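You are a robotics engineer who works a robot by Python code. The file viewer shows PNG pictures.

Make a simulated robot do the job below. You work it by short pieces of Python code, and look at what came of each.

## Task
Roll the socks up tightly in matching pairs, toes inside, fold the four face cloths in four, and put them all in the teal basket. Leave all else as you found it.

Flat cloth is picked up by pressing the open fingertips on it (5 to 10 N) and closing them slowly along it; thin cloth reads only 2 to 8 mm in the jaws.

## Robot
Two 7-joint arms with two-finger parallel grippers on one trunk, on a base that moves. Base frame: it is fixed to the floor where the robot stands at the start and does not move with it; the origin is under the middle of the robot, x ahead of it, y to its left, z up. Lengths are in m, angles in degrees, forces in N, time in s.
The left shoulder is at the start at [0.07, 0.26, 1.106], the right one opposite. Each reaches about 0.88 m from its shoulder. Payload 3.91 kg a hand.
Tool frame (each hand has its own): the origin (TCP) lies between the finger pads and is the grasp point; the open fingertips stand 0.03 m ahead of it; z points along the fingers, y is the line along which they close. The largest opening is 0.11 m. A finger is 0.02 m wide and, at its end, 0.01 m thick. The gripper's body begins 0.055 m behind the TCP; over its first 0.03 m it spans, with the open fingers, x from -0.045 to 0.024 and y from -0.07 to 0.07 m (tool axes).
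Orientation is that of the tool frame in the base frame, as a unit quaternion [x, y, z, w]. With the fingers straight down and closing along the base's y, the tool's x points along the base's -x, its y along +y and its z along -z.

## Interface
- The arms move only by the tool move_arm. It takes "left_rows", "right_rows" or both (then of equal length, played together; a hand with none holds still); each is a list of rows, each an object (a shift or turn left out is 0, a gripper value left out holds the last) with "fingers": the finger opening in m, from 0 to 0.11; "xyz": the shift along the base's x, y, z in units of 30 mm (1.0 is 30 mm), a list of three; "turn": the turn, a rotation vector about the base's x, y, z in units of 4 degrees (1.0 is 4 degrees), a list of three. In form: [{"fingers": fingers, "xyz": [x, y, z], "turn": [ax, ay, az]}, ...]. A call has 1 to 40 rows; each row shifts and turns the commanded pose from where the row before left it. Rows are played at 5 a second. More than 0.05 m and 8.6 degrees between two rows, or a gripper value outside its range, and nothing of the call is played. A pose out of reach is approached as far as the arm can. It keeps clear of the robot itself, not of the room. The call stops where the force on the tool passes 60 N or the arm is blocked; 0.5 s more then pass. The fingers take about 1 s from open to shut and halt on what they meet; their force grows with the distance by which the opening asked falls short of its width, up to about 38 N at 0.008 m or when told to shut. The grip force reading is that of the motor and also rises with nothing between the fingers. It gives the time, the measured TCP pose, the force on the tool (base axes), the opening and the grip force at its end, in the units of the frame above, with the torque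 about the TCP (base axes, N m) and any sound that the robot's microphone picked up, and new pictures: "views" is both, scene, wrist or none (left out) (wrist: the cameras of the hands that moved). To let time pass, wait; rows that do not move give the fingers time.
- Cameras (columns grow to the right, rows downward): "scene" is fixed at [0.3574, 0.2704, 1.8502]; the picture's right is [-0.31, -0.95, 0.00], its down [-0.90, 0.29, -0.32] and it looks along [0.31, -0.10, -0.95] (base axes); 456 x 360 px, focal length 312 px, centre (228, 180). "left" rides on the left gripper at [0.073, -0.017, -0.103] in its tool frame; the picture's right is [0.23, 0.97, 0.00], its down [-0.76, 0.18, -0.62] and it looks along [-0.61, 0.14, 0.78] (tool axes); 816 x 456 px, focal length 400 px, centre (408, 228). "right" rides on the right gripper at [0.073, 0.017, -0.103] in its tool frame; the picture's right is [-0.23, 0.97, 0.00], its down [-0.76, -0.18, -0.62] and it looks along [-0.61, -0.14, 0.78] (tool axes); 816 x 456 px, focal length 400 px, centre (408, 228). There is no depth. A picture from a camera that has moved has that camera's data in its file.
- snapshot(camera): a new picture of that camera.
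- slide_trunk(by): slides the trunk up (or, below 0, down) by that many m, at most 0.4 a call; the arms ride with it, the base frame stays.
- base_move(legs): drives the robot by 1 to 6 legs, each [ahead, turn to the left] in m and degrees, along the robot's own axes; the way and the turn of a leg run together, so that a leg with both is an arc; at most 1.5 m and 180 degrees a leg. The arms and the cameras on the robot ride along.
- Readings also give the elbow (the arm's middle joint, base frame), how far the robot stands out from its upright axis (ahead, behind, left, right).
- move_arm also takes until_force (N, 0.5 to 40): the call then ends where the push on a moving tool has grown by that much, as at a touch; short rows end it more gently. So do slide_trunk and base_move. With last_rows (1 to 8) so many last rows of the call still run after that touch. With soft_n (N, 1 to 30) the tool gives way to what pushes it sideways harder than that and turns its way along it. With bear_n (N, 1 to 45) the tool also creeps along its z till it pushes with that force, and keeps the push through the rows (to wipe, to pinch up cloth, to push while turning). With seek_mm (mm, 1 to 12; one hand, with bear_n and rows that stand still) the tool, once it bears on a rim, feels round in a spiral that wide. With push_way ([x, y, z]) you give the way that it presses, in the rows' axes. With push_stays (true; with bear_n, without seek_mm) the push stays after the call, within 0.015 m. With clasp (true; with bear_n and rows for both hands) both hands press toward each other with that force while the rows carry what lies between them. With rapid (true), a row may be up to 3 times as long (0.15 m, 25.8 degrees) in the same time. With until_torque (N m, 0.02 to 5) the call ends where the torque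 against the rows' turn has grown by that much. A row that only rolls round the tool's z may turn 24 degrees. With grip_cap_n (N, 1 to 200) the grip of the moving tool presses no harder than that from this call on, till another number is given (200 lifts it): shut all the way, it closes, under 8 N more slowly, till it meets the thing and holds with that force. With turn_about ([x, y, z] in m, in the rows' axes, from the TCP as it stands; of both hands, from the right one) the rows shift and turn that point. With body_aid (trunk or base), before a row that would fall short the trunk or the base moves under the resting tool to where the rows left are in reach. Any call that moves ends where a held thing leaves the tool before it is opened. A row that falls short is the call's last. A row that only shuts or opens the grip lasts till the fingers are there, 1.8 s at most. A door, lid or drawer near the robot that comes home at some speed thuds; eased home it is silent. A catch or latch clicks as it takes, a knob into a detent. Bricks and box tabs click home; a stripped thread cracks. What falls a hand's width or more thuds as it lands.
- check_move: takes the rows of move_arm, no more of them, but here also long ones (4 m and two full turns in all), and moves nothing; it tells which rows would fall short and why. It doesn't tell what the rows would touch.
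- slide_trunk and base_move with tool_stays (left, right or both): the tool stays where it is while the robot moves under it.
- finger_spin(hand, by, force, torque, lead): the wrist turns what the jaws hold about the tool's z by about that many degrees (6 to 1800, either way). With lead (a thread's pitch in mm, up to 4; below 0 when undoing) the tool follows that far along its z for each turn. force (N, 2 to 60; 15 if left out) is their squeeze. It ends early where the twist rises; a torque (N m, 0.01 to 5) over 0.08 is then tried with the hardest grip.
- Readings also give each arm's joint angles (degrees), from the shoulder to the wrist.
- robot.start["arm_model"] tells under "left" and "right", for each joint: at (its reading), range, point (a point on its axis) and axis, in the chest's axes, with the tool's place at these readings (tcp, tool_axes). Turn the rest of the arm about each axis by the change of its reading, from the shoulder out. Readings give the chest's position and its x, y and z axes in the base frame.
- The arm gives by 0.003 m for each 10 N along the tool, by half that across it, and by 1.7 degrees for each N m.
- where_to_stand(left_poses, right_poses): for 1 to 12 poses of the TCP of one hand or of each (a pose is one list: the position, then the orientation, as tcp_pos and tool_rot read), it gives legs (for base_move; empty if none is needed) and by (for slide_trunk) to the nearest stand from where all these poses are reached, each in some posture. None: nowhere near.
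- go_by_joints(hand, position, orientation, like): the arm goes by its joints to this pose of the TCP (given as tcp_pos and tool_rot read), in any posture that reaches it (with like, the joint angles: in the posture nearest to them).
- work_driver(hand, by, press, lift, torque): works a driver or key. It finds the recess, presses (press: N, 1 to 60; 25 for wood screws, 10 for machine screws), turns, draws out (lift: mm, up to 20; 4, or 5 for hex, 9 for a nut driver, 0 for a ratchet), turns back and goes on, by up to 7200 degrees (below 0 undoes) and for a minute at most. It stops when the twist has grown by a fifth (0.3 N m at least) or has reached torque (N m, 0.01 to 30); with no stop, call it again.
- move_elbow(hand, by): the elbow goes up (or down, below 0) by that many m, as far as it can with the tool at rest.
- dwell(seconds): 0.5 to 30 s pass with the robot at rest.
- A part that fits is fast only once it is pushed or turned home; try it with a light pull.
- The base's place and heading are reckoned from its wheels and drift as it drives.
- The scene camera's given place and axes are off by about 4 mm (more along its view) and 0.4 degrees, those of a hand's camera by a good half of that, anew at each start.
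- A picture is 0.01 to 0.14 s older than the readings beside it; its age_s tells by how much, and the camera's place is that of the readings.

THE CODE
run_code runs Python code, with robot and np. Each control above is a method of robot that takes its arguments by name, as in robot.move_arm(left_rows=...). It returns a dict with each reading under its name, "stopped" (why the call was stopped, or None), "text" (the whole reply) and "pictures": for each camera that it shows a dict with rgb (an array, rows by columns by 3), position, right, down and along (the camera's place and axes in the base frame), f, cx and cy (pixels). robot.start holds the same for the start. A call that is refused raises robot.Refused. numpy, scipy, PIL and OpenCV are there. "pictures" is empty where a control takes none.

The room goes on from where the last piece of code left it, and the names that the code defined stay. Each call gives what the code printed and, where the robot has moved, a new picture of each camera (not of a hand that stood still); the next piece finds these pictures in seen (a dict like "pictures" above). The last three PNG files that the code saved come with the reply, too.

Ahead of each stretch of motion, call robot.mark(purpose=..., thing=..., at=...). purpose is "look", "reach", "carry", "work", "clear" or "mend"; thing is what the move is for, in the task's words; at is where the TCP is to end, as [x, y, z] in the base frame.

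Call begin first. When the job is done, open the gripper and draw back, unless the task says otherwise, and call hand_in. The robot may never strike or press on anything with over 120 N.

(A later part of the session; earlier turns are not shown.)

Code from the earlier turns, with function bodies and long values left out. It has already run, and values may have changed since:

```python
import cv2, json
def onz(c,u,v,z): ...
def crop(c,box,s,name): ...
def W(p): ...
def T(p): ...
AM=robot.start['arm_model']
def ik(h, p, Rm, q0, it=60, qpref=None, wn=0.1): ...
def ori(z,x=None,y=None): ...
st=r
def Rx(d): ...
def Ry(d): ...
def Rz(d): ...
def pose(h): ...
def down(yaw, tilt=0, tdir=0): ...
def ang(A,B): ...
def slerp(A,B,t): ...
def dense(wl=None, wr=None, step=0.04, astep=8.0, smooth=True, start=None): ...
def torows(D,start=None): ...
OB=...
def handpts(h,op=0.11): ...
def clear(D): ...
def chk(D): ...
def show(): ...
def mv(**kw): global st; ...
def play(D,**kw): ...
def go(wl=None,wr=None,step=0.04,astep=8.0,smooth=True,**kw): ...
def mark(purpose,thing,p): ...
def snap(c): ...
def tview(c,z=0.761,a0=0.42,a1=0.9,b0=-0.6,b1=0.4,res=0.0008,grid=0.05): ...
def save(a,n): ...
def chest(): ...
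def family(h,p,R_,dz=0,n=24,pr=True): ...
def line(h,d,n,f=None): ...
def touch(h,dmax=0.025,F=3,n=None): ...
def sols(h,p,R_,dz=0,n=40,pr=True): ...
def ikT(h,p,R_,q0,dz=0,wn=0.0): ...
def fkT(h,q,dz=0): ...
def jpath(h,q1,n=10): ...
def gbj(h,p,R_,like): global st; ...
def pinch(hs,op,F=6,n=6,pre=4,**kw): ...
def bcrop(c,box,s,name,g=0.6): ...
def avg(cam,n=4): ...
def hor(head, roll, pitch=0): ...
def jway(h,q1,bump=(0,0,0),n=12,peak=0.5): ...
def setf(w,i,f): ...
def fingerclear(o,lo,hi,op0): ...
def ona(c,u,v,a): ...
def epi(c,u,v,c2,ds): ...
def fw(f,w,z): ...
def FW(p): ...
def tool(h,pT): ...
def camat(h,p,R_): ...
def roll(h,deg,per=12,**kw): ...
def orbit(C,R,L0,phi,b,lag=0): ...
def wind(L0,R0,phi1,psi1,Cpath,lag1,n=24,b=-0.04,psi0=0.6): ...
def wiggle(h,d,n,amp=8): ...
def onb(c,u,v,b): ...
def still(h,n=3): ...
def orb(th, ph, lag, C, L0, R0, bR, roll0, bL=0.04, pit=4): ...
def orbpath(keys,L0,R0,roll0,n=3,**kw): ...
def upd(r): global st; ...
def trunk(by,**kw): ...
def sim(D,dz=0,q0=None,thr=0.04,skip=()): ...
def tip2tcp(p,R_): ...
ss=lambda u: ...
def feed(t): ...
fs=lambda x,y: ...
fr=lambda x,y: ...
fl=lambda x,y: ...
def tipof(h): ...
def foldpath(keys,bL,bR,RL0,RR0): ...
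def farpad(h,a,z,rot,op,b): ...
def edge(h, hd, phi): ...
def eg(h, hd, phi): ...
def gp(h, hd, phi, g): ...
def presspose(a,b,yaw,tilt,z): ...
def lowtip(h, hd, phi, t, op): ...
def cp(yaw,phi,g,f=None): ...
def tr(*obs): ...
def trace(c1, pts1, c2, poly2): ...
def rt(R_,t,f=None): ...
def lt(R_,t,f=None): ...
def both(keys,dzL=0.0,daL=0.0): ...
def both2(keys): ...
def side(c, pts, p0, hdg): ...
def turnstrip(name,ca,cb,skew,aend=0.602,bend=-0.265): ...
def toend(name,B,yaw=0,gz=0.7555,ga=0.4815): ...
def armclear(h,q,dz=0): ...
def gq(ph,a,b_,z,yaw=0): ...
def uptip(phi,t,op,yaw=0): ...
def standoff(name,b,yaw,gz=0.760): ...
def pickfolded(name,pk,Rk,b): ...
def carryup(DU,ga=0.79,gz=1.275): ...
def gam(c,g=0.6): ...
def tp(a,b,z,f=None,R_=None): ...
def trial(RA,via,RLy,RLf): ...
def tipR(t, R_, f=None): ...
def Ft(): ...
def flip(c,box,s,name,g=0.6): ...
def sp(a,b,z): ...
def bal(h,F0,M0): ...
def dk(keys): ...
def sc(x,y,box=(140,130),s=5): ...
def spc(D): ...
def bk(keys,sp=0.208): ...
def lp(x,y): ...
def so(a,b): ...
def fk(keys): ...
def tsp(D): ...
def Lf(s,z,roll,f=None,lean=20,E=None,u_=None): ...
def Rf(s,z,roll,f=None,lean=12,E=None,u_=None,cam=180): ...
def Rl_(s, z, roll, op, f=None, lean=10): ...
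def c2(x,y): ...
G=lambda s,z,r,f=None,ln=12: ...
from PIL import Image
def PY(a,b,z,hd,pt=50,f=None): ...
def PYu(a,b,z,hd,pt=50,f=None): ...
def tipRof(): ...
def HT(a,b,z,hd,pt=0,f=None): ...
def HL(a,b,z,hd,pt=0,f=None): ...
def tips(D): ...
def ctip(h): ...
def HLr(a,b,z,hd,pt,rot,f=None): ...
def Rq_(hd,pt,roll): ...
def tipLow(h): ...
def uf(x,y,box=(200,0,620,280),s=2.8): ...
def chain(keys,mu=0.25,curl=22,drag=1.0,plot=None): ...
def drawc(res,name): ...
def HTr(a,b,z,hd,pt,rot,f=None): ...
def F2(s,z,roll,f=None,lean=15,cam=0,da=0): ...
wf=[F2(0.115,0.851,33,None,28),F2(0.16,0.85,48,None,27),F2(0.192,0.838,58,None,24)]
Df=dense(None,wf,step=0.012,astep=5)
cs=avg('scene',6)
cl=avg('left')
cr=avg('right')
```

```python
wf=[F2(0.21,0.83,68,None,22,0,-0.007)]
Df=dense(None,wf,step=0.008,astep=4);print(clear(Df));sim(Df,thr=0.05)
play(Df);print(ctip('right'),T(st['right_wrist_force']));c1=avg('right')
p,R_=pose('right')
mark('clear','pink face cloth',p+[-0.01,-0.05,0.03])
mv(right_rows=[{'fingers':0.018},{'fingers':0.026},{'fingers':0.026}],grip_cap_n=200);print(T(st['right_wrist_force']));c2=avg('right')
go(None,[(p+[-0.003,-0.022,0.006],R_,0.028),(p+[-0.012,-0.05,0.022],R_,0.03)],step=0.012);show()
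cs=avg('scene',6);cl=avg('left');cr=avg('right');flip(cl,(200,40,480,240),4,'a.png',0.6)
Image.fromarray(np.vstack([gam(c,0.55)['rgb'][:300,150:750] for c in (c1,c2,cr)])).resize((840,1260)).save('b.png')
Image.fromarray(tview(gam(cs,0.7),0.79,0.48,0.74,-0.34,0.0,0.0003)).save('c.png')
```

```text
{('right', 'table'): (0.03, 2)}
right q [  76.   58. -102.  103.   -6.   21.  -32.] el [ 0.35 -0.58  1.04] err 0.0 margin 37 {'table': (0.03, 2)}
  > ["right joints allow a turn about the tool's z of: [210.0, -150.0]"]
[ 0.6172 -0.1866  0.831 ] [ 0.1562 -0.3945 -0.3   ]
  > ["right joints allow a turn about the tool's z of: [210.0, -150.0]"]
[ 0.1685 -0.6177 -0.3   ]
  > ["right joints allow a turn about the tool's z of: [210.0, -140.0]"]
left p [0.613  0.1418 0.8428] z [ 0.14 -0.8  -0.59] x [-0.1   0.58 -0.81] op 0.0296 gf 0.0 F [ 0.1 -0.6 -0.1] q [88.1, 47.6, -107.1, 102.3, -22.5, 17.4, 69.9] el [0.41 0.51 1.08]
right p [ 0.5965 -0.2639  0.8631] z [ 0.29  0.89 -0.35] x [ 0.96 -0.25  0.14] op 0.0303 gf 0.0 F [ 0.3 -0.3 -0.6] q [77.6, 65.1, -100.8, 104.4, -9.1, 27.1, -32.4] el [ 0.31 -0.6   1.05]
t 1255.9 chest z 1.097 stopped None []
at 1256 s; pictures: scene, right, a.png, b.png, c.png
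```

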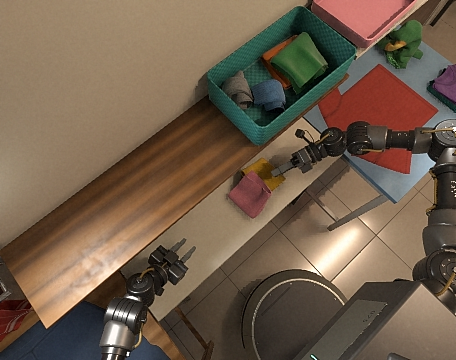

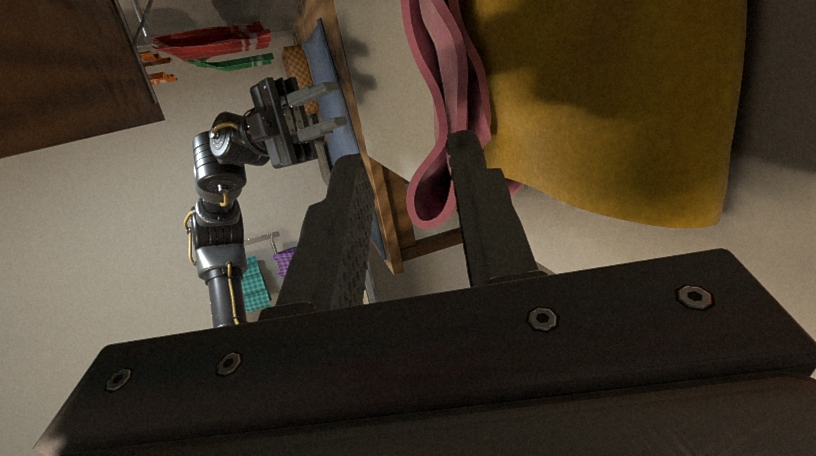

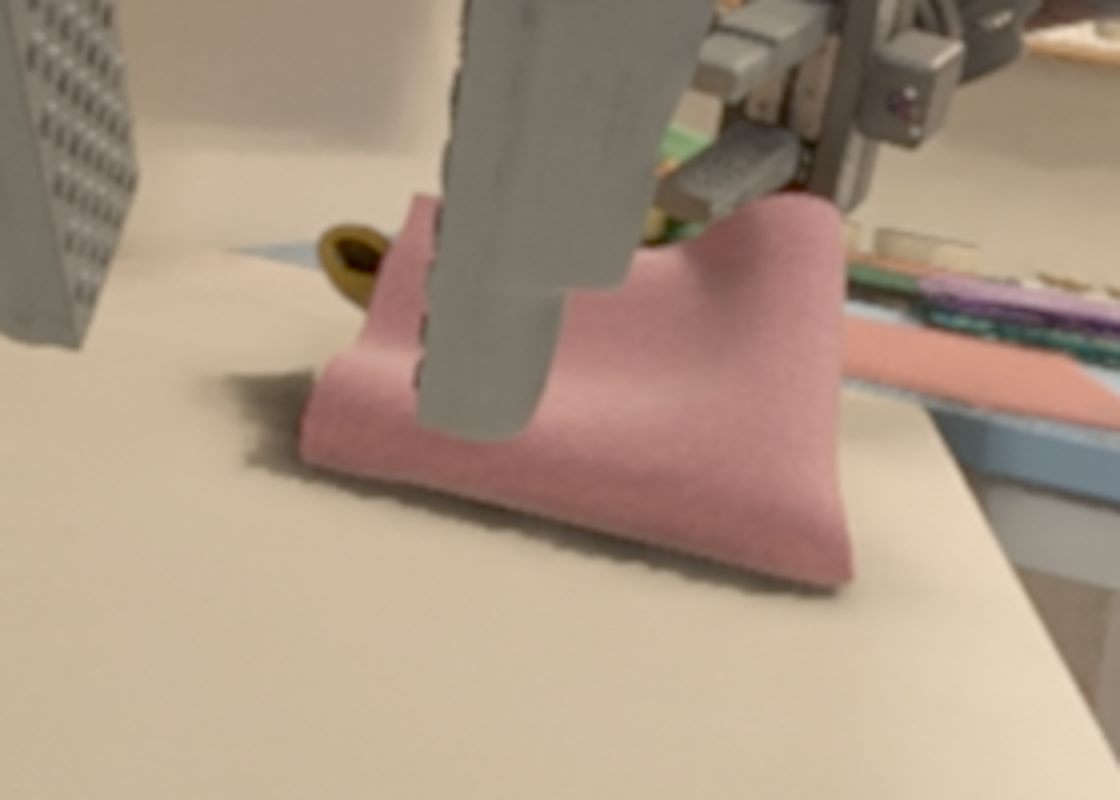

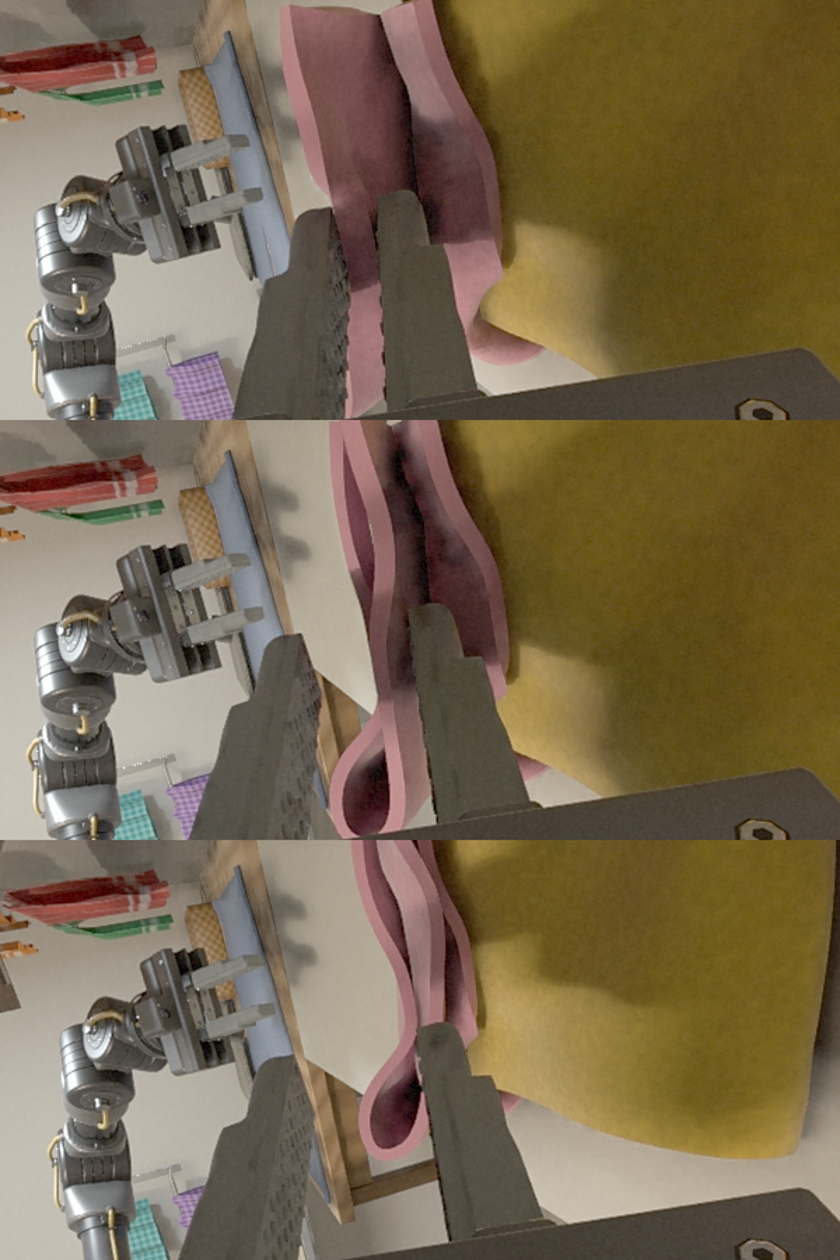

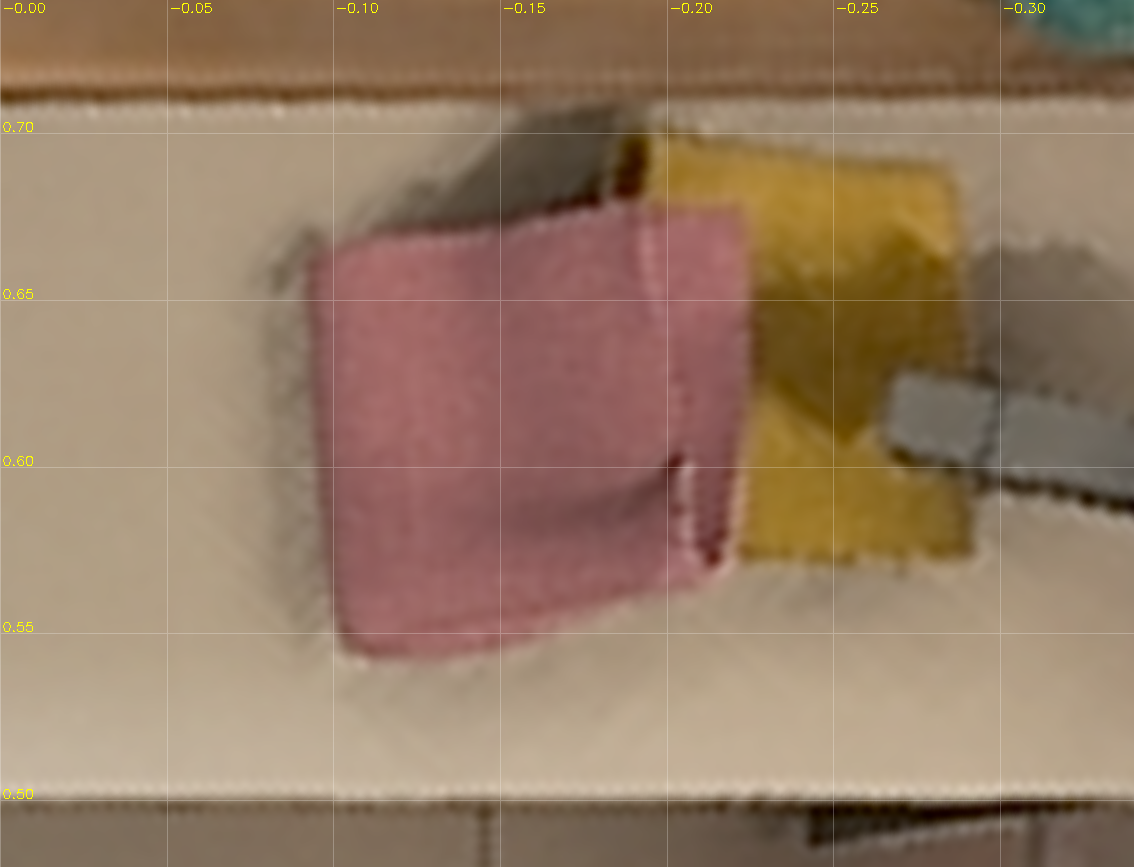

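```python
def CG(h,hd,phi,g,f=None):
    # hd: heading of the fingers (deg from +a); pads pitched by phi about the hand's own side axis; camera outward
    R_=Rz(hd)@eg(h,0,phi);return (np.array(g,float)-0.018*R_[:,2],R_,f)
def best(h,k,dz,near=None):
    o=[]
    for q,el,m in sols(h,k[0],k[1],dz=dz,n=14,pr=False):
        c=armclear(h,q,dz);c.pop('table');o.append((round(min(m,25)+min(min(c.values()),0.06)*300),q.round(0).tolist(),el.round(2).tolist(),round(m),min(c.values())))
    o.sort(key=lambda x:-x[0]);return o[:2]
for dz in (0,0.1,0.18):
  for bL in (-0.145,-0.22):
    for hd in (-25,-40):
        print('L',dz,bL,hd,best('left',CG('left',hd,8,(0.487,bL,0.768)),dz))
    print('R',dz,bL-0.1,best('right',CG('right',8,8,(0.487,bL-0.1,0.768)),dz))
```

```text
L 0 -0.145 -25 [(36, [5.0, -5.0, -74.0, 105.0, 54.0, -24.0, -104.0], [0.17, 0.19, 0.72], 18, 0.076), (26, [-13.0, -15.0, -51.0, 107.0, 27.0, -17.0, -116.0], [0.07, 0.13, 0.74], 8, 0.123)]
L 0 -0.145 -40 [(35, [-7.0, -6.0, -46.0, 111.0, 8.0, -27.0, -102.0], [0.1, 0.19, 0.72], 17, 0.076), (34, [4.0, 2.0, -62.0, 110.0, 24.0, -28.0, -94.0], [0.17, 0.24, 0.72], 25, 0.031)]
R 0 -0.245 [(29, [-26.0, -12.0, 18.0, 133.0, -31.0, -22.0, -85.0], [-0.01, -0.2, 0.75], 11, 0.171), (29, [-28.0, 9.0, -7.0, 133.0, 2.0, -22.0, -85.0], [-0.02, -0.33, 0.75], 11, 0.171)]
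L 0 -0.22 -25 [(24, [2.0, -17.0, -70.0, 91.0, 49.0, -17.0, -106.0], [0.15, 0.11, 0.74], 6, 0.136), (18, [-10.0, -23.0, -56.0, 93.0, 33.0, -11.0, -117.0], [0.09, 0.08, 0.76], 0, 0.163)]
L 0 -0.22 -40 [(37, [20.0, -4.0, -84.0, 98.0, 45.0, -31.0, -85.0], [0.26, 0.19, 0.74], 19, 0.074), (34, [7.0, -7.0, -68.0, 99.0, 30.0, -26.0, -96.0], [0.19, 0.17, 0.73], 16, 0.088)]
R 0 -0.32 [(31, [-21.0, -8.0, 35.0, 131.0, -47.0, -18.0, -72.0], [0.02, -0.24, 0.74], 13, 0.096), (31, [-25.0, 0.0, 24.0, 131.0, -33.0, -18.0, -71.0], [-0.01, -0.29, 0.74], 13, 0.096)]
L 0.1 -0.145 -25 [(33, [-7.0, -8.0, -55.0, 89.0, 31.0, -4.0, -100.0], [0.1, 0.17, 0.83], 15, 0.113), (19, [-20.0, -22.0, -29.0, 90.0, 2.0, 0.0, -118.0], [0.04, 0.09, 0.86], 1, 0.197)]
L 0.1 -0.145 -40 [(35, [39.0, 3.0, -122.0, 87.0, 67.0, -32.0, -55.0], [0.35, 0.24, 0.89], 17, 0.089), (29, [-13.0, -12.0, -31.0, 94.0, -8.0, -9.0, -107.0], [0.07, 0.16, 0.83], 11, 0.126)]
R 0.1 -0.245 [(42, [-28.0, 1.0, 2.0, 114.0, -10.0, -4.0, -89.0], [-0.02, -0.28, 0.85], 24, 0.171), (38, [0.0, 40.0, -73.0, 112.0, 64.0, -11.0, -70.0], [0.14, -0.49, 0.89], 20, 0.087)]
L 0.1 -0.22 -25 [(27, [11.0, -14.0, -85.0, 69.0, 57.0, -13.0, -80.0], [0.2, 0.13, 0.84], 9, 0.155), (27, [20.0, -14.0, -101.0, 66.0, 67.0, -25.0, -69.0], [0.25, 0.13, 0.86], 9, 0.16)]
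L 0.1 -0.22 -40 [(37, [19.0, -4.0, -88.0, 79.0, 43.0, -17.0, -72.0], [0.25, 0.19, 0.84], 19, 0.095), (35, [7.0, -6.0, -69.0, 81.0, 28.0, -10.0, -86.0], [0.19, 0.18, 0.83], 17, 0.103)]
R 0.1 -0.32 [(43, [-25.0, 33.0, -23.0, 113.0, 24.0, -2.0, -69.0], [0.02, -0.47, 0.89], 31, 0.096), (43, [-13.0, 46.0, -51.0, 111.0, 48.0, -5.0, -62.0], [0.09, -0.53, 0.92], 33, 0.096)]
L 0.18 -0.145 -25 [(36, [12.0, -5.0, -91.0, 62.0, 59.0, -9.0, -64.0], [0.21, 0.18, 0.91], 18, 0.146), (35, [5.0, -6.0, -74.0, 66.0, 48.0, 1.0, -75.0], [0.17, 0.18, 0.91], 17, 0.145)]
L 0.18 -0.145 -40 [(43, [5.0, 2.0, -67.0, 75.0, 25.0, 3.0, -79.0], [0.18, 0.23, 0.9], 25, 0.105), (43, [13.0, 4.0, -83.0, 73.0, 38.0, -2.0, -67.0], [0.22, 0.24, 0.91], 27, 0.105)]
R 0.18 -0.245 [(43, [-23.0, 12.0, -16.0, 97.0, 11.0, 10.0, -82.0], [0.01, -0.35, 0.92], 35, 0.171), (43, [-5.0, 33.0, -64.0, 93.0, 56.0, -1.0, -61.0], [0.12, -0.45, 0.94], 28, 0.143)]
L 0.18 -0.22 -25 [(21, [15.0, -20.0, -100.0, 38.0, 62.0, -12.0, -51.0], [0.22, 0.09, 0.94], 3, 0.238), (20, [2.0, -21.0, -62.0, 50.0, 40.0, 13.0, -83.0], [0.16, 0.09, 0.93], 2, 0.234)]
L 0.18 -0.22 -40 [(33, [17.0, -8.0, -91.0, 57.0, 44.0, -4.0, -60.0], [0.24, 0.16, 0.92], 15, 0.169), (32, [22.0, -9.0, -102.0, 55.0, 50.0, -10.0, -52.0], [0.26, 0.16, 0.93], 14, 0.176)]
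R 0.18 -0.32 [(43, [-22.0, 26.0, -22.0, 95.0, 20.0, 11.0, -68.0], [0.03, -0.43, 0.95], 44, 0.096), (43, [-3.0, 42.0, -68.0, 91.0, 58.0, 1.0, -50.0], [0.13, -0.5, 0.97], 26, 0.096)]
at 1256 s; pictures: none, as the robot has not moved
```

```python
def PP(a,b,z,yaw,lean=22,roll=0,f=0.108): return lt(Rz(yaw)@Rx(roll)@down(0,lean,0),(a,b,z),f)
w=[PP(0.585,-0.225,0.885,8,30,42,0.06),PP(0.585,-0.19,0.885,10,32,14),PP(0.603,-0.182,0.845,10.5,26,0),PP(0.608,-0.182,0.812,10.5,22,0)]
D=dense(None,w,step=0.02,astep=7);chk(D);sim(D,thr=0.05)
for p,R_,f in D['right']:
    f=f or 0.03;print([(p+R_@np.array([-0.01,s*(f/2+0.005),0.03])).round(3).tolist() for s in(-1,1)])
```

```text
rows 12 clear {('right', 'shelf'): (0.027, 8)} | every row is in reach
right q [ 103.   27. -111.  114.  -66.  -16.  -16.] el [ 0.47 -0.42  1.17] err 0.0 margin 16 {'shelf': (0.027, 8), 'bFront': (0.047, 8), 'table': (0.046, 11)}
[[0.591, -0.215, 0.89], [0.595, -0.248, 0.829]]
[[0.587, -0.209, 0.897], [0.593, -0.249, 0.84]]
[[0.584, -0.203, 0.903], [0.591, -0.25, 0.851]]
[[0.579, -0.178, 0.922], [0.592, -0.266, 0.844]]
[[0.578, -0.167, 0.918], [0.592, -0.263, 0.851]]
[[0.576, -0.155, 0.911], [0.593, -0.258, 0.857]]
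[[0.576, -0.144, 0.905], [0.594, -0.252, 0.863]]
[[0.578, -0.135, 0.894], [0.597, -0.247, 0.866]]
[[0.583, -0.129, 0.875], [0.603, -0.244, 0.859]]
[[0.589, -0.126, 0.851], [0.611, -0.242, 0.848]]
[[0.594, -0.124, 0.831], [0.615, -0.24, 0.831]]
[[0.597, -0.124, 0.812], [0.619, -0.24, 0.812]]
at 1256 s; pictures: scene
```

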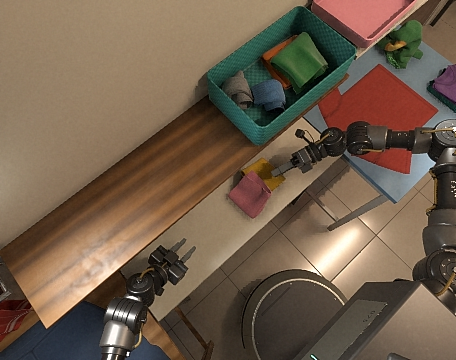

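```python
mark('reach','pink and yellow face cloths',w[-1][0]);play(D);show()
cs=avg('scene',6);cl=avg('left');cr=avg('right');flip(cl,(200,40,480,240),4,'a.png',0.6);bcrop(cr,(0,0,816,330),1.5,'b.png',0.55)
```

```text
> ["right joints allow a turn about the tool's z of: [190.0, -160.0]"]
left p [0.6129 0.1418 0.8429] z [ 0.14 -0.8  -0.59] x [-0.1   0.58 -0.81] op 0.0296 gf 0.0 F [ 0.3 -0.6  0.3] q [88.1, 47.6, -107.2, 102.3, -22.5, 17.4, 69.9] el [0.41 0.51 1.08]
right p [ 0.6062 -0.1825  0.8442] z [ 0.37  0.06 -0.93] x [0.91 0.17 0.37] op 0.1085 gf 0.0 F [-0.3 -0.4  0.6] q [103.7, 27.0, -111.6, 113.6, -65.5, -16.0, -16.2] el [ 0.47 -0.42  1.17]
t 1259.3 chest z 1.0973 stopped None []
at 1259 s; pictures: scene, right, a.png, b.png
```

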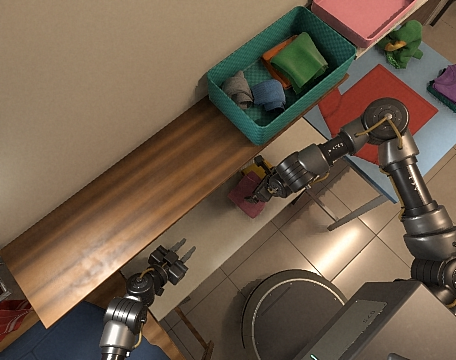

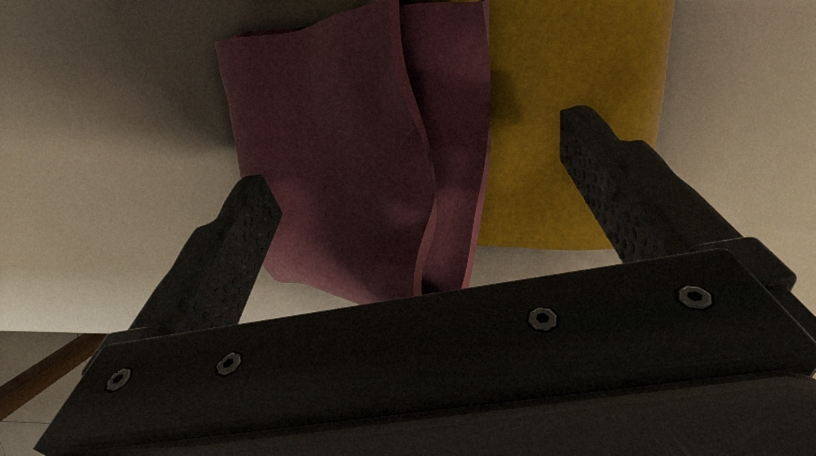

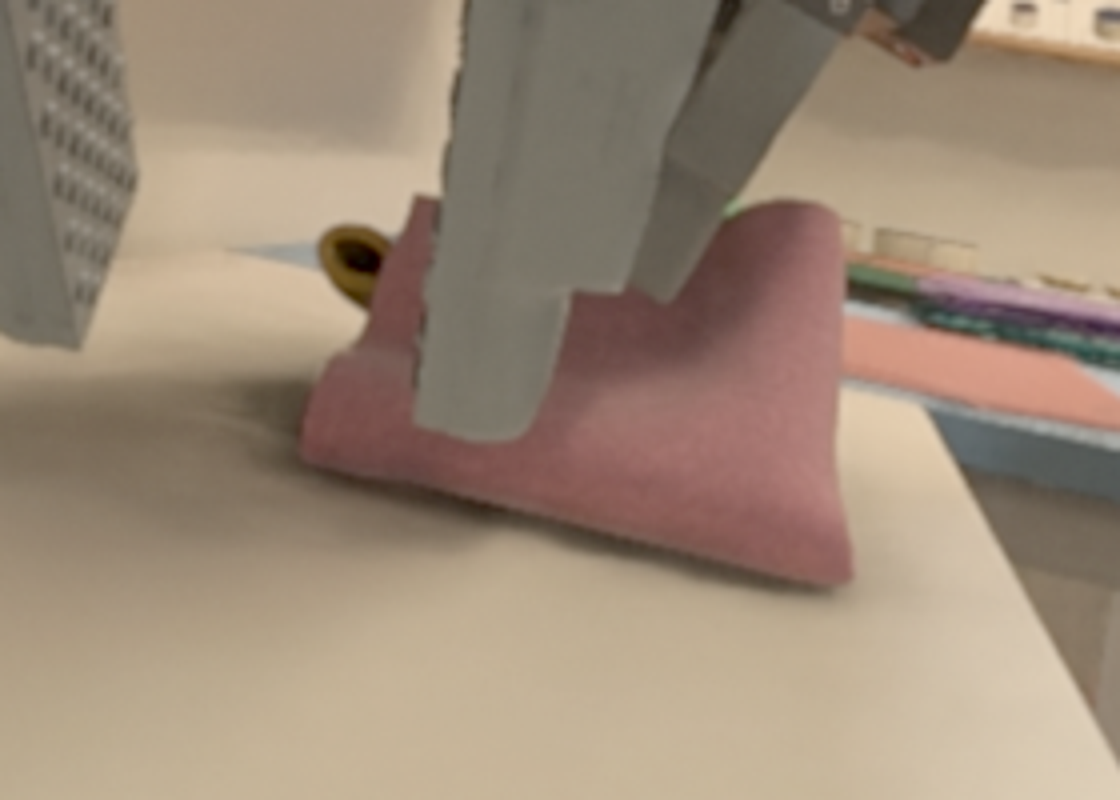

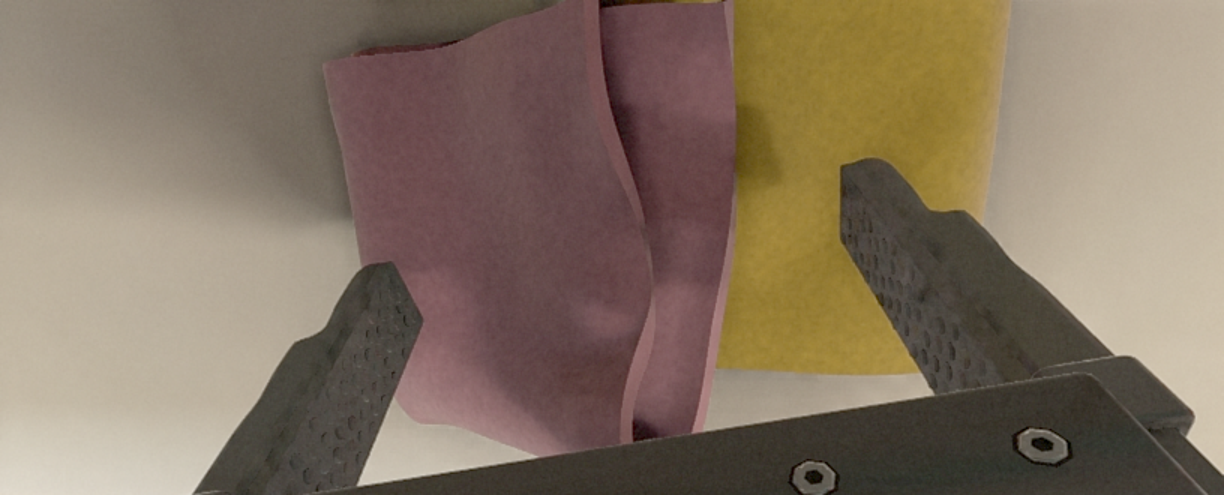

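```python
F0=np.array(st['right_wrist_force']);M0=np.array(st['right_moment'])
go(None,[PP(0.608,-0.182,0.778,10.5,22,0)],step=0.009)
mv(right_rows=[{},{},{},{}],bear_n=6,push_way=[0,0,-1]);print(tipof('right'));bal('right',F0,M0)
cs=avg('scene',6);cl=avg('left');cr=avg('right');flip(cl,(200,40,480,240),4,'a.png',0.6);bcrop(cr,(0,0,816,330),1.5,'b.png',0.55)
```

```text
> ["right joints allow a turn about the tool's z of: [190.0, -160.0]"]
  > ["right joints allow a turn about the tool's z of: [190.0, -160.0]"]
[ 0.6085 -0.1813  0.7754]
F [ 0.25 -0.43  2.5 ] M [ 0.009 -0.004  0.   ] load offset along +y -0.0094
at 1262 s; pictures: scene, right, a.png, b.png
```

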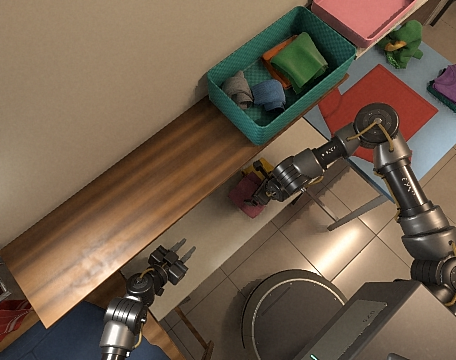

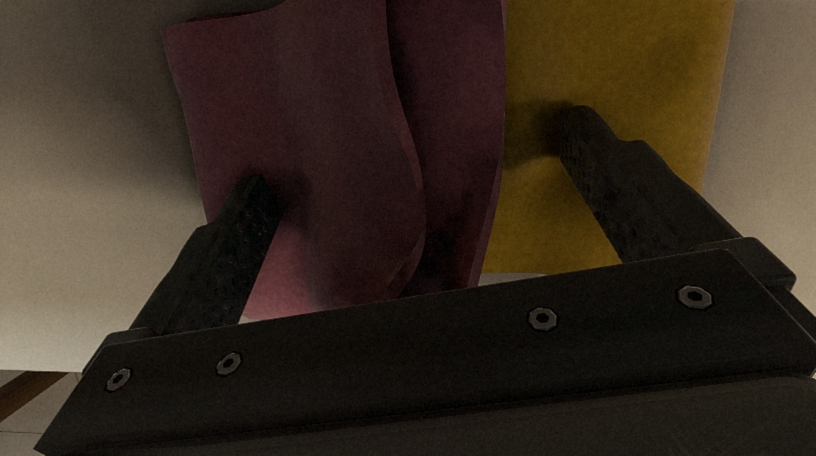

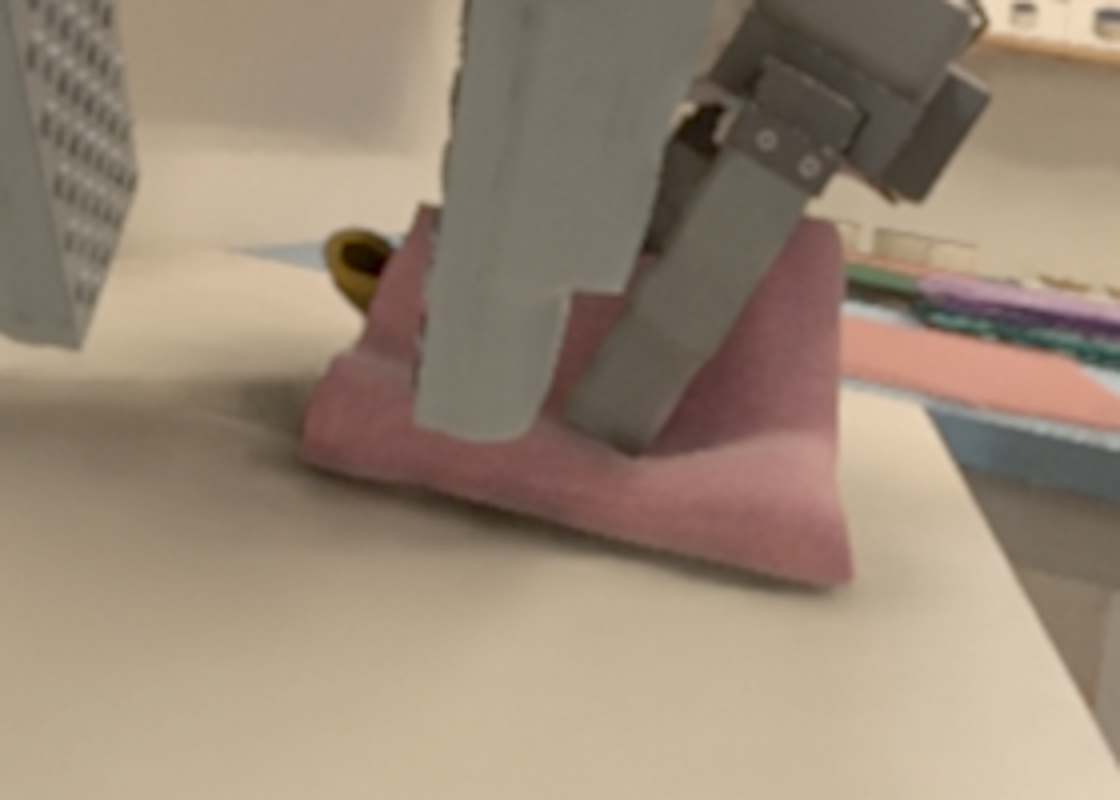

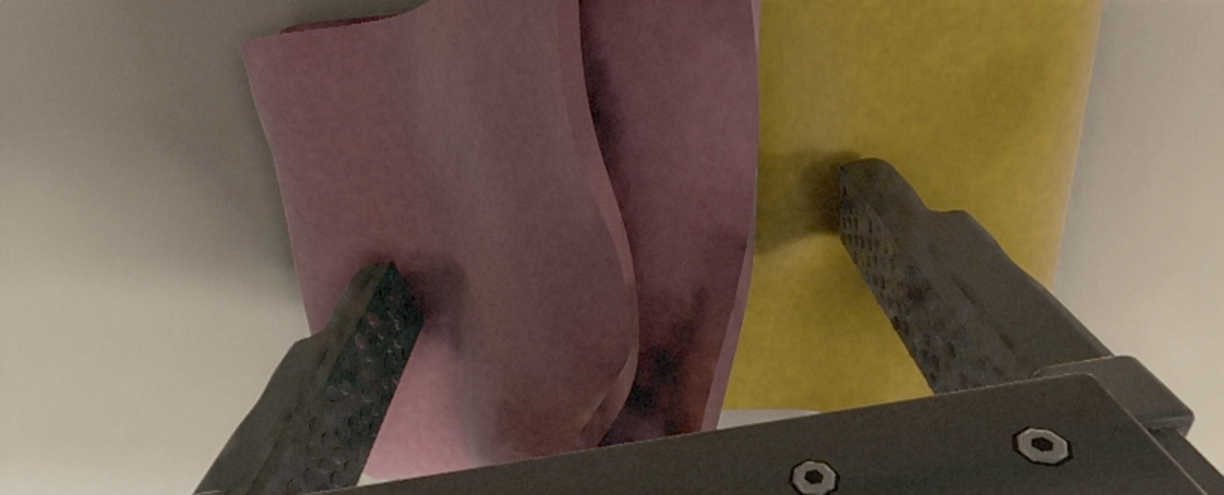

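```python
w=[PP(0.5265,-0.182,0.7735,-3.5,22,0)]
D=dense(None,w,step=0.009,astep=3);print(clear(D));sim(D,thr=0.05)
mark('work','pink and yellow face cloths',w[-1][0]);play(D,bear_n=5.5,push_way=[0,0,-1]);show();print(tipof('right'))
cs=avg('scene',6);cl=avg('left');cr=avg('right');flip(cl,(80,40,480,240),3,'a.png',0.6);bcrop(cr,(0,0,816,330),1.5,'b.png',0.55)
Image.fromarray(tview(gam(cs,0.7),0.78,0.42,0.68,-0.34,0.0,0.0003)).save('c.png')
```

```text
{}
right q [ 101.   20. -116.  129.  -73.  -26.   20.] el [ 0.49 -0.38  1.16] err 0.0 margin 11 {'table': (0.007, 8), 'shelf': (0.044, 0)}
  > ["right joints allow a turn about the tool's z of: [150.0, -190.0]"]
left p [0.6129 0.1419 0.843 ] z [ 0.14 -0.8  -0.59] x [-0.1   0.58 -0.81] op 0.0296 gf 0.0 F [ 0.  -0.7  0.4] q [88.2, 47.6, -107.1, 102.3, -22.6, 17.4, 70.0] el [0.41 0.51 1.08]
right p [ 0.5247 -0.1826  0.8048] z [ 0.38 -0.02 -0.92] x [ 0.92 -0.06  0.38] op 0.1085 gf 0.0 F [ 1.8 -0.4  6.1] q [100.9, 20.6, -115.7, 128.8, -74.1, -26.4, 20.5] el [ 0.49 -0.38  1.15]
t 1264.2 chest z 1.0962 stopped None []
[ 0.5269 -0.1827  0.7733]
at 1264 s; pictures: scene, right, a.png, b.png, c.png
```

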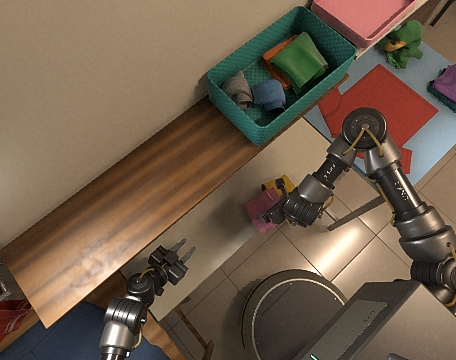

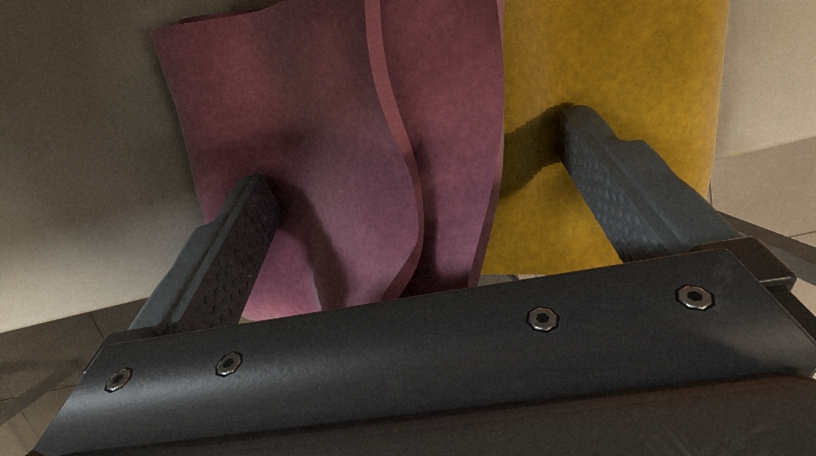

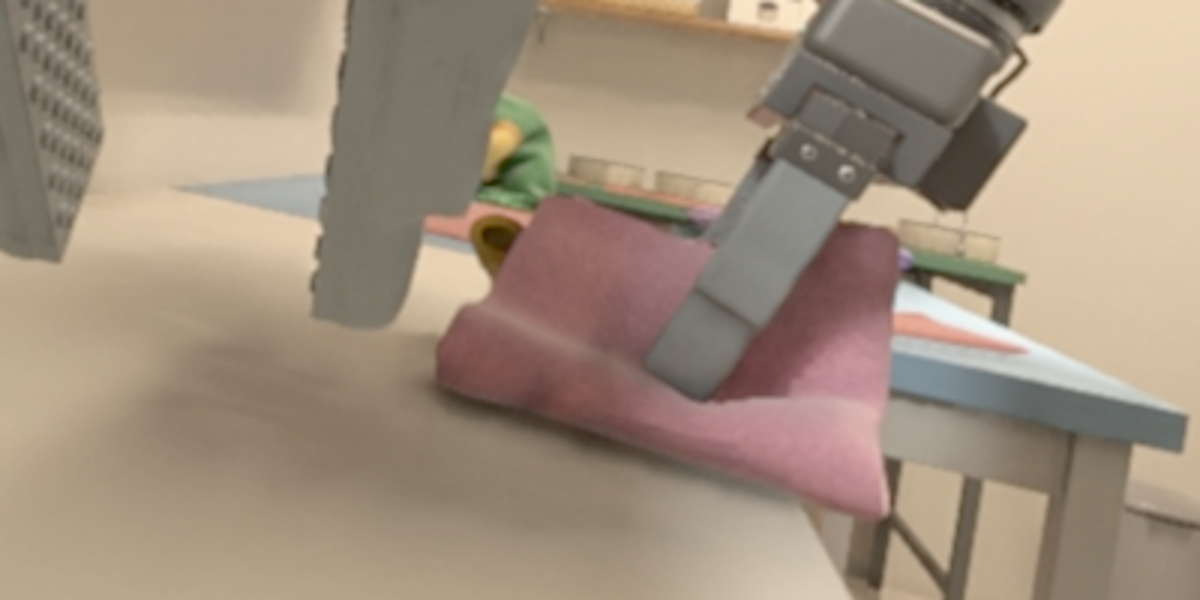

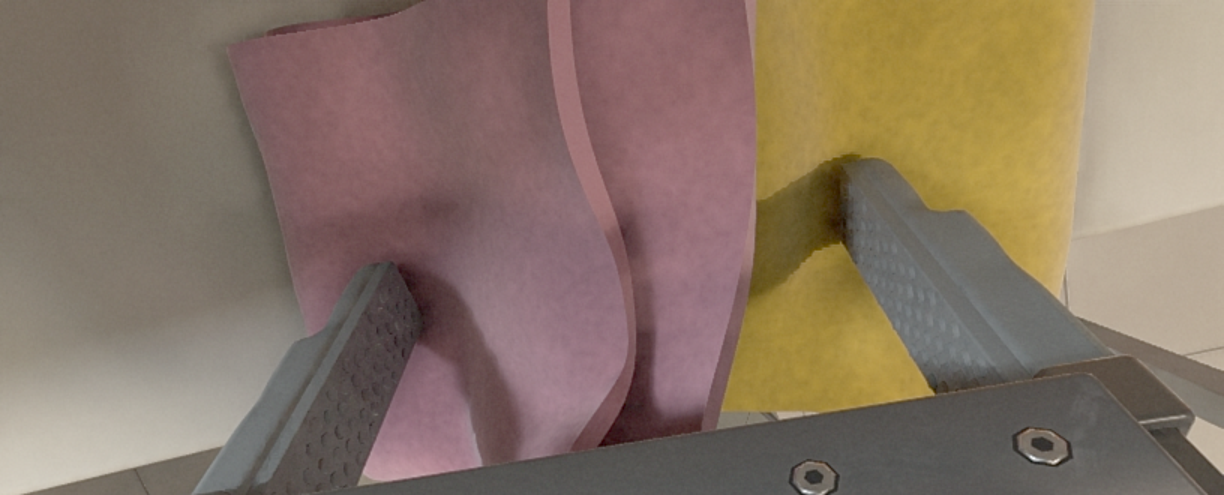

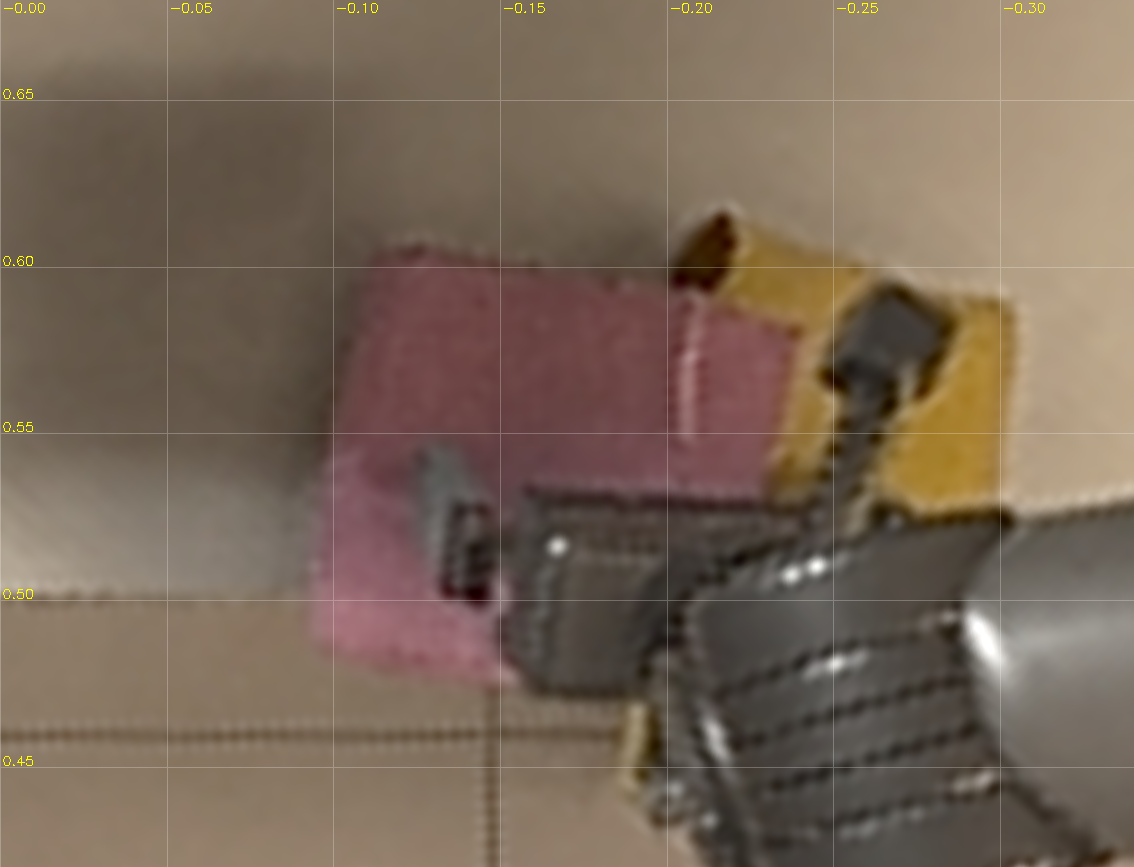

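```python
for px in ((490,274),(560,274),(615,274),(260,319),(300,321)):print(px,T(onz(cr,*px,0.775)).round(4),T(onz(cr,*px,0.785)).round(4))
for px in ((0,331),(140,300),(716,153),(815,134)):print('edge',T(onz(cr,*px,0.761)).round(4))
dz=0.12
qL=np.array(st['left_joint angles'],float);qR=np.array(st['right_joint angles'],float)
pL,RL_=pose('left');pR,RR_=pose('right')
for d in np.linspace(0,dz,7):qL=ikT('left',pL,RL_,qL,dz=d)[0]
print(qL.round(0),{n:v for n,v in armclear('left',qL,dz).items() if v<0.06})
for hL,hR,ph in ((-30,8,15),(-30,8,28),(-36,4,22)):
    gL=np.array([0.486,-0.135,0.776]);gR=np.array([0.486,-0.245,0.770])
    kL=CG('left',hL,ph,gL);kR=CG('right',hR,ph,gR)
    wl=[HL(0.50,0.02,0.84,-60,32),(kL[0]-0.05*kL[1][:,2]+[0,0.005,0.01],slerp(RL_,kL[1],0.9),0.07),(kL[0],kL[1],0.07)]
    wr=[((0.45,-0.24,0.87),slerp(RR_,kR[1],0.45),0.07),(kR[0]-0.05*kR[1][:,2]+[0,0,0.01],slerp(RR_,kR[1],0.92),0.07),(kR[0],kR[1],0.07)]
    D=dense(wl,wr,step=0.025,astep=7.5,start={'left':(pL,RL_),'right':(pR+[0,0,dz],RR_)});print(hL,hR,ph,len(D['left']),clear(D));qq=sim(D,dz=dz,q0={'left':qL,'right':qR},thr=0.06)
```

```text
(490, 274) [ 0.4829 -0.2037  0.775 ] [ 0.4873 -0.2036  0.785 ]
(560, 274) [ 0.4764 -0.2305  0.775 ] [ 0.4812 -0.2287  0.785 ]
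(615, 274) [ 0.4714 -0.251   0.775 ] [ 0.4765 -0.2478  0.785 ]
(260, 319) [ 0.4857 -0.1005  0.775 ] [ 0.49   -0.1072  0.785 ]
(300, 321) [ 0.4806 -0.1182  0.775 ] [ 0.4852 -0.1237  0.785 ]
edge [0.5055 0.0511 0.761 ]
edge [ 0.5036 -0.0349  0.761 ]
edge [ 0.5058 -0.2989  0.761 ]
edge [ 0.5037 -0.3331  0.761 ]
[  75.   43. -111.   91.  -14.   18.   60.] {'table': 0.055, 'shelf': 0.045}
-30 8 15 19 {}
left q [  31.    2. -112.   88.   70.  -39.  -67.] el [0.31 0.23 0.88] err 0.0 margin 9 {'table': (0.006, 18)}
right q [-24. -16.  23. 115. -34. -15. -96.] el [ 0.01 -0.18  0.87] err 0.0 margin 0 {'table': (0.0, 18)}
-30 8 28 19 {'hands': (0.049, 18)}
left q [  46.   -1. -124.   95.   68.  -64.  -53.] el [0.39 0.21 0.94] err 0.0 margin 1 {'table': (0.004, 18)}
right q [-19. -23.  31. 122. -43. -37. -94.] el [ 0.04 -0.14  0.87] err 0.0 margin 0 {'table': (-0.0, 18)}
-36 4 22 19 {}
left q [  38.    5. -115.   95.   60.  -48.  -59.] el [0.35 0.25 0.91] err 0.0 margin 19 {'table': (0.005, 18)}
right q [  68.   19. -147.  119.  -51. -115.  102.] el [ 0.46 -0.38  1.05] err 0.0071 margin 0 {'table': (-0.0, 18)}
at 1264 s; pictures: none, as the robot has not moved
```

```python
def hp2(h,op):
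    s=-1 if h=='left' else 1;a=[]
    for x in np.linspace(-0.045,0.024,4):
        for y in np.linspace(-0.07,0.07,11):
            for z in(-0.055,-0.07,-0.085):a.append((x,y,z,0))
    for sy in(-1,1):
        for z in np.linspace(-0.055,0.03,9):
            for x in(-0.01,0.01):a.append((x,sy*(op/2+(0.01 if z>0.005 else 0.016)),z,0))
    a+=[(0,0,z,0.047) for z in(-0.11,-0.125,-0.14)]+[(0,0,-0.19,0.062),(-0.05,0,-0.10,0.022),(0.078,s*0.017,-0.108,0.024),(0.075,s*0.017,-0.15,0.02),(0.05,s*0.012,-0.12,0.012)]
    return np.array(a)
def cl2(h,k,op,names=('bFront','bBack','bLeft','bRight','shelf','wall')):
    hp=hp2(h,op);X=hp[:,:3]@k[1].T+k[0]
    return {n:round(float((np.linalg.norm(np.maximum(0,np.maximum(OB[n][0]-X,X-np.array(OB[n][1]))),axis=1)-hp[:,3]).min()),3) for n in names}
def hh(kL,kR,opL=0.03,opR=0.03):
    A=hp2('left',opL);B=hp2('right',opR);XA=A[:,:3]@kL[1].T+kL[0];XB=B[:,:3]@kR[1].T+kR[0]
    return round(float((np.linalg.norm(XA[:,None]-XB[None],axis=2)-A[:,3][:,None]-B[:,3][None]).min()),3)
for bL in (-0.26,-0.30):
  for hL,hR in ((-22,20),(-22,32),(-30,32)):
    for ph in (45,55):
        kL=CG('left',hL,ph,(0.705,bL,1.19));kR=CG('right',hR,ph,(0.71,bL-0.11,1.19))
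        f=lambda d:{n:v for n,v in d.items() if v<0.03}
        print(bL,hL,hR,ph,f(cl2('left',kL,0.04)),f(cl2('right',kR,0.04)),hh(kL,kR))
for hL,ph in ((-22,45),(-22,55),(-30,50)):print(hL,ph,best('left',CG('left',hL,ph,(0.705,-0.28,1.19)),0.25),best('left',CG('left',hL,62,(0.58,-0.26,1.36)),0.25))
```

```text
-0.26 -22 20 45 {'bFront': 0.0, 'bLeft': 0.025} {'bFront': 0.0} 0.028
-0.26 -22 20 55 {'bFront': 0.003, 'bLeft': 0.029} {'bFront': 0.008} 0.016
-0.26 -22 32 45 {'bFront': 0.0, 'bLeft': 0.025} {'bFront': 0.0} 0.032
-0.26 -22 32 55 {'bFront': 0.003, 'bLeft': 0.029} {'bFront': 0.008} 0.016
-0.26 -30 32 45 {'bFront': 0.0, 'bLeft': 0.013} {'bFront': 0.0} 0.035
-0.26 -30 32 55 {'bFront': 0.005, 'bLeft': 0.016} {'bFront': 0.008} 0.017
-0.3 -22 20 45 {'bFront': 0.0} {'bFront': 0.0} 0.028
-0.3 -22 20 55 {'bFront': 0.003} {'bFront': 0.008} 0.016
-0.3 -22 32 45 {'bFront': 0.0} {'bFront': 0.0} 0.032
-0.3 -22 32 55 {'bFront': 0.003} {'bFront': 0.008} 0.016
-0.3 -30 32 45 {'bFront': 0.0} {'bFront': 0.0} 0.035
-0.3 -30 32 55 {'bFront': 0.005} {'bFront': 0.008} 0.017
-22 45 [] []
-22 55 [] []
-30 50 [] []
at 1264 s; pictures: none, as the robot has not moved
```

```python
from PIL import Image
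S=snap('scene');Rr=snap('right');Ll=snap('left')
Image.fromarray(cv2.resize(S['rgb'],None,fx=2.5,fy=2.5,interpolation=cv2.INTER_CUBIC)).save('s.png')
Image.fromarray(Rr['rgb']).save('r.png');Image.fromarray(Ll['rgb']).save('l.png')
show()
print({k:v for k,v in AM['left'].items() if k in('range','at')},AM['right']['range'])
```

```text
left p [0.6129 0.1419 0.843 ] z [ 0.14 -0.8  -0.59] x [-0.1   0.58 -0.81] op 0.0296 gf 0.0 F [ 0.  -0.7  0.4] q [88.2, 47.6, -107.1, 102.3, -22.6, 17.4, 70.0] el [0.41 0.51 1.08]
right p [ 0.5247 -0.1826  0.8048] z [ 0.38 -0.02 -0.92] x [ 0.92 -0.06  0.38] op 0.1085 gf 0.0 F [ 1.8 -0.4  6.1] q [100.9, 20.6, -115.7, 128.8, -74.1, -26.4, 20.5] el [ 0.49 -0.38  1.15]
t 1264.2 chest z 1.0962 stopped None []
{'at': [-12.38, 119.38, 6.72, 114.78, -70.71, 22.83, 123.67], 'range': [[-66.0, 170.0], [-23.0, 147.0], [-147.0, 147.0], [2.0, 144.0], [-84.0, 84.0], [-115.0, 115.0], [-172.0, 172.0]]} [[-66.0, 170.0], [-23.0, 147.0], [-147.0, 147.0], [2.0, 144.0], [-84.0, 84.0], [-115.0, 115.0], [-172.0, 172.0]]
at 1264 s; pictures: s.png, r.png, l.png
```

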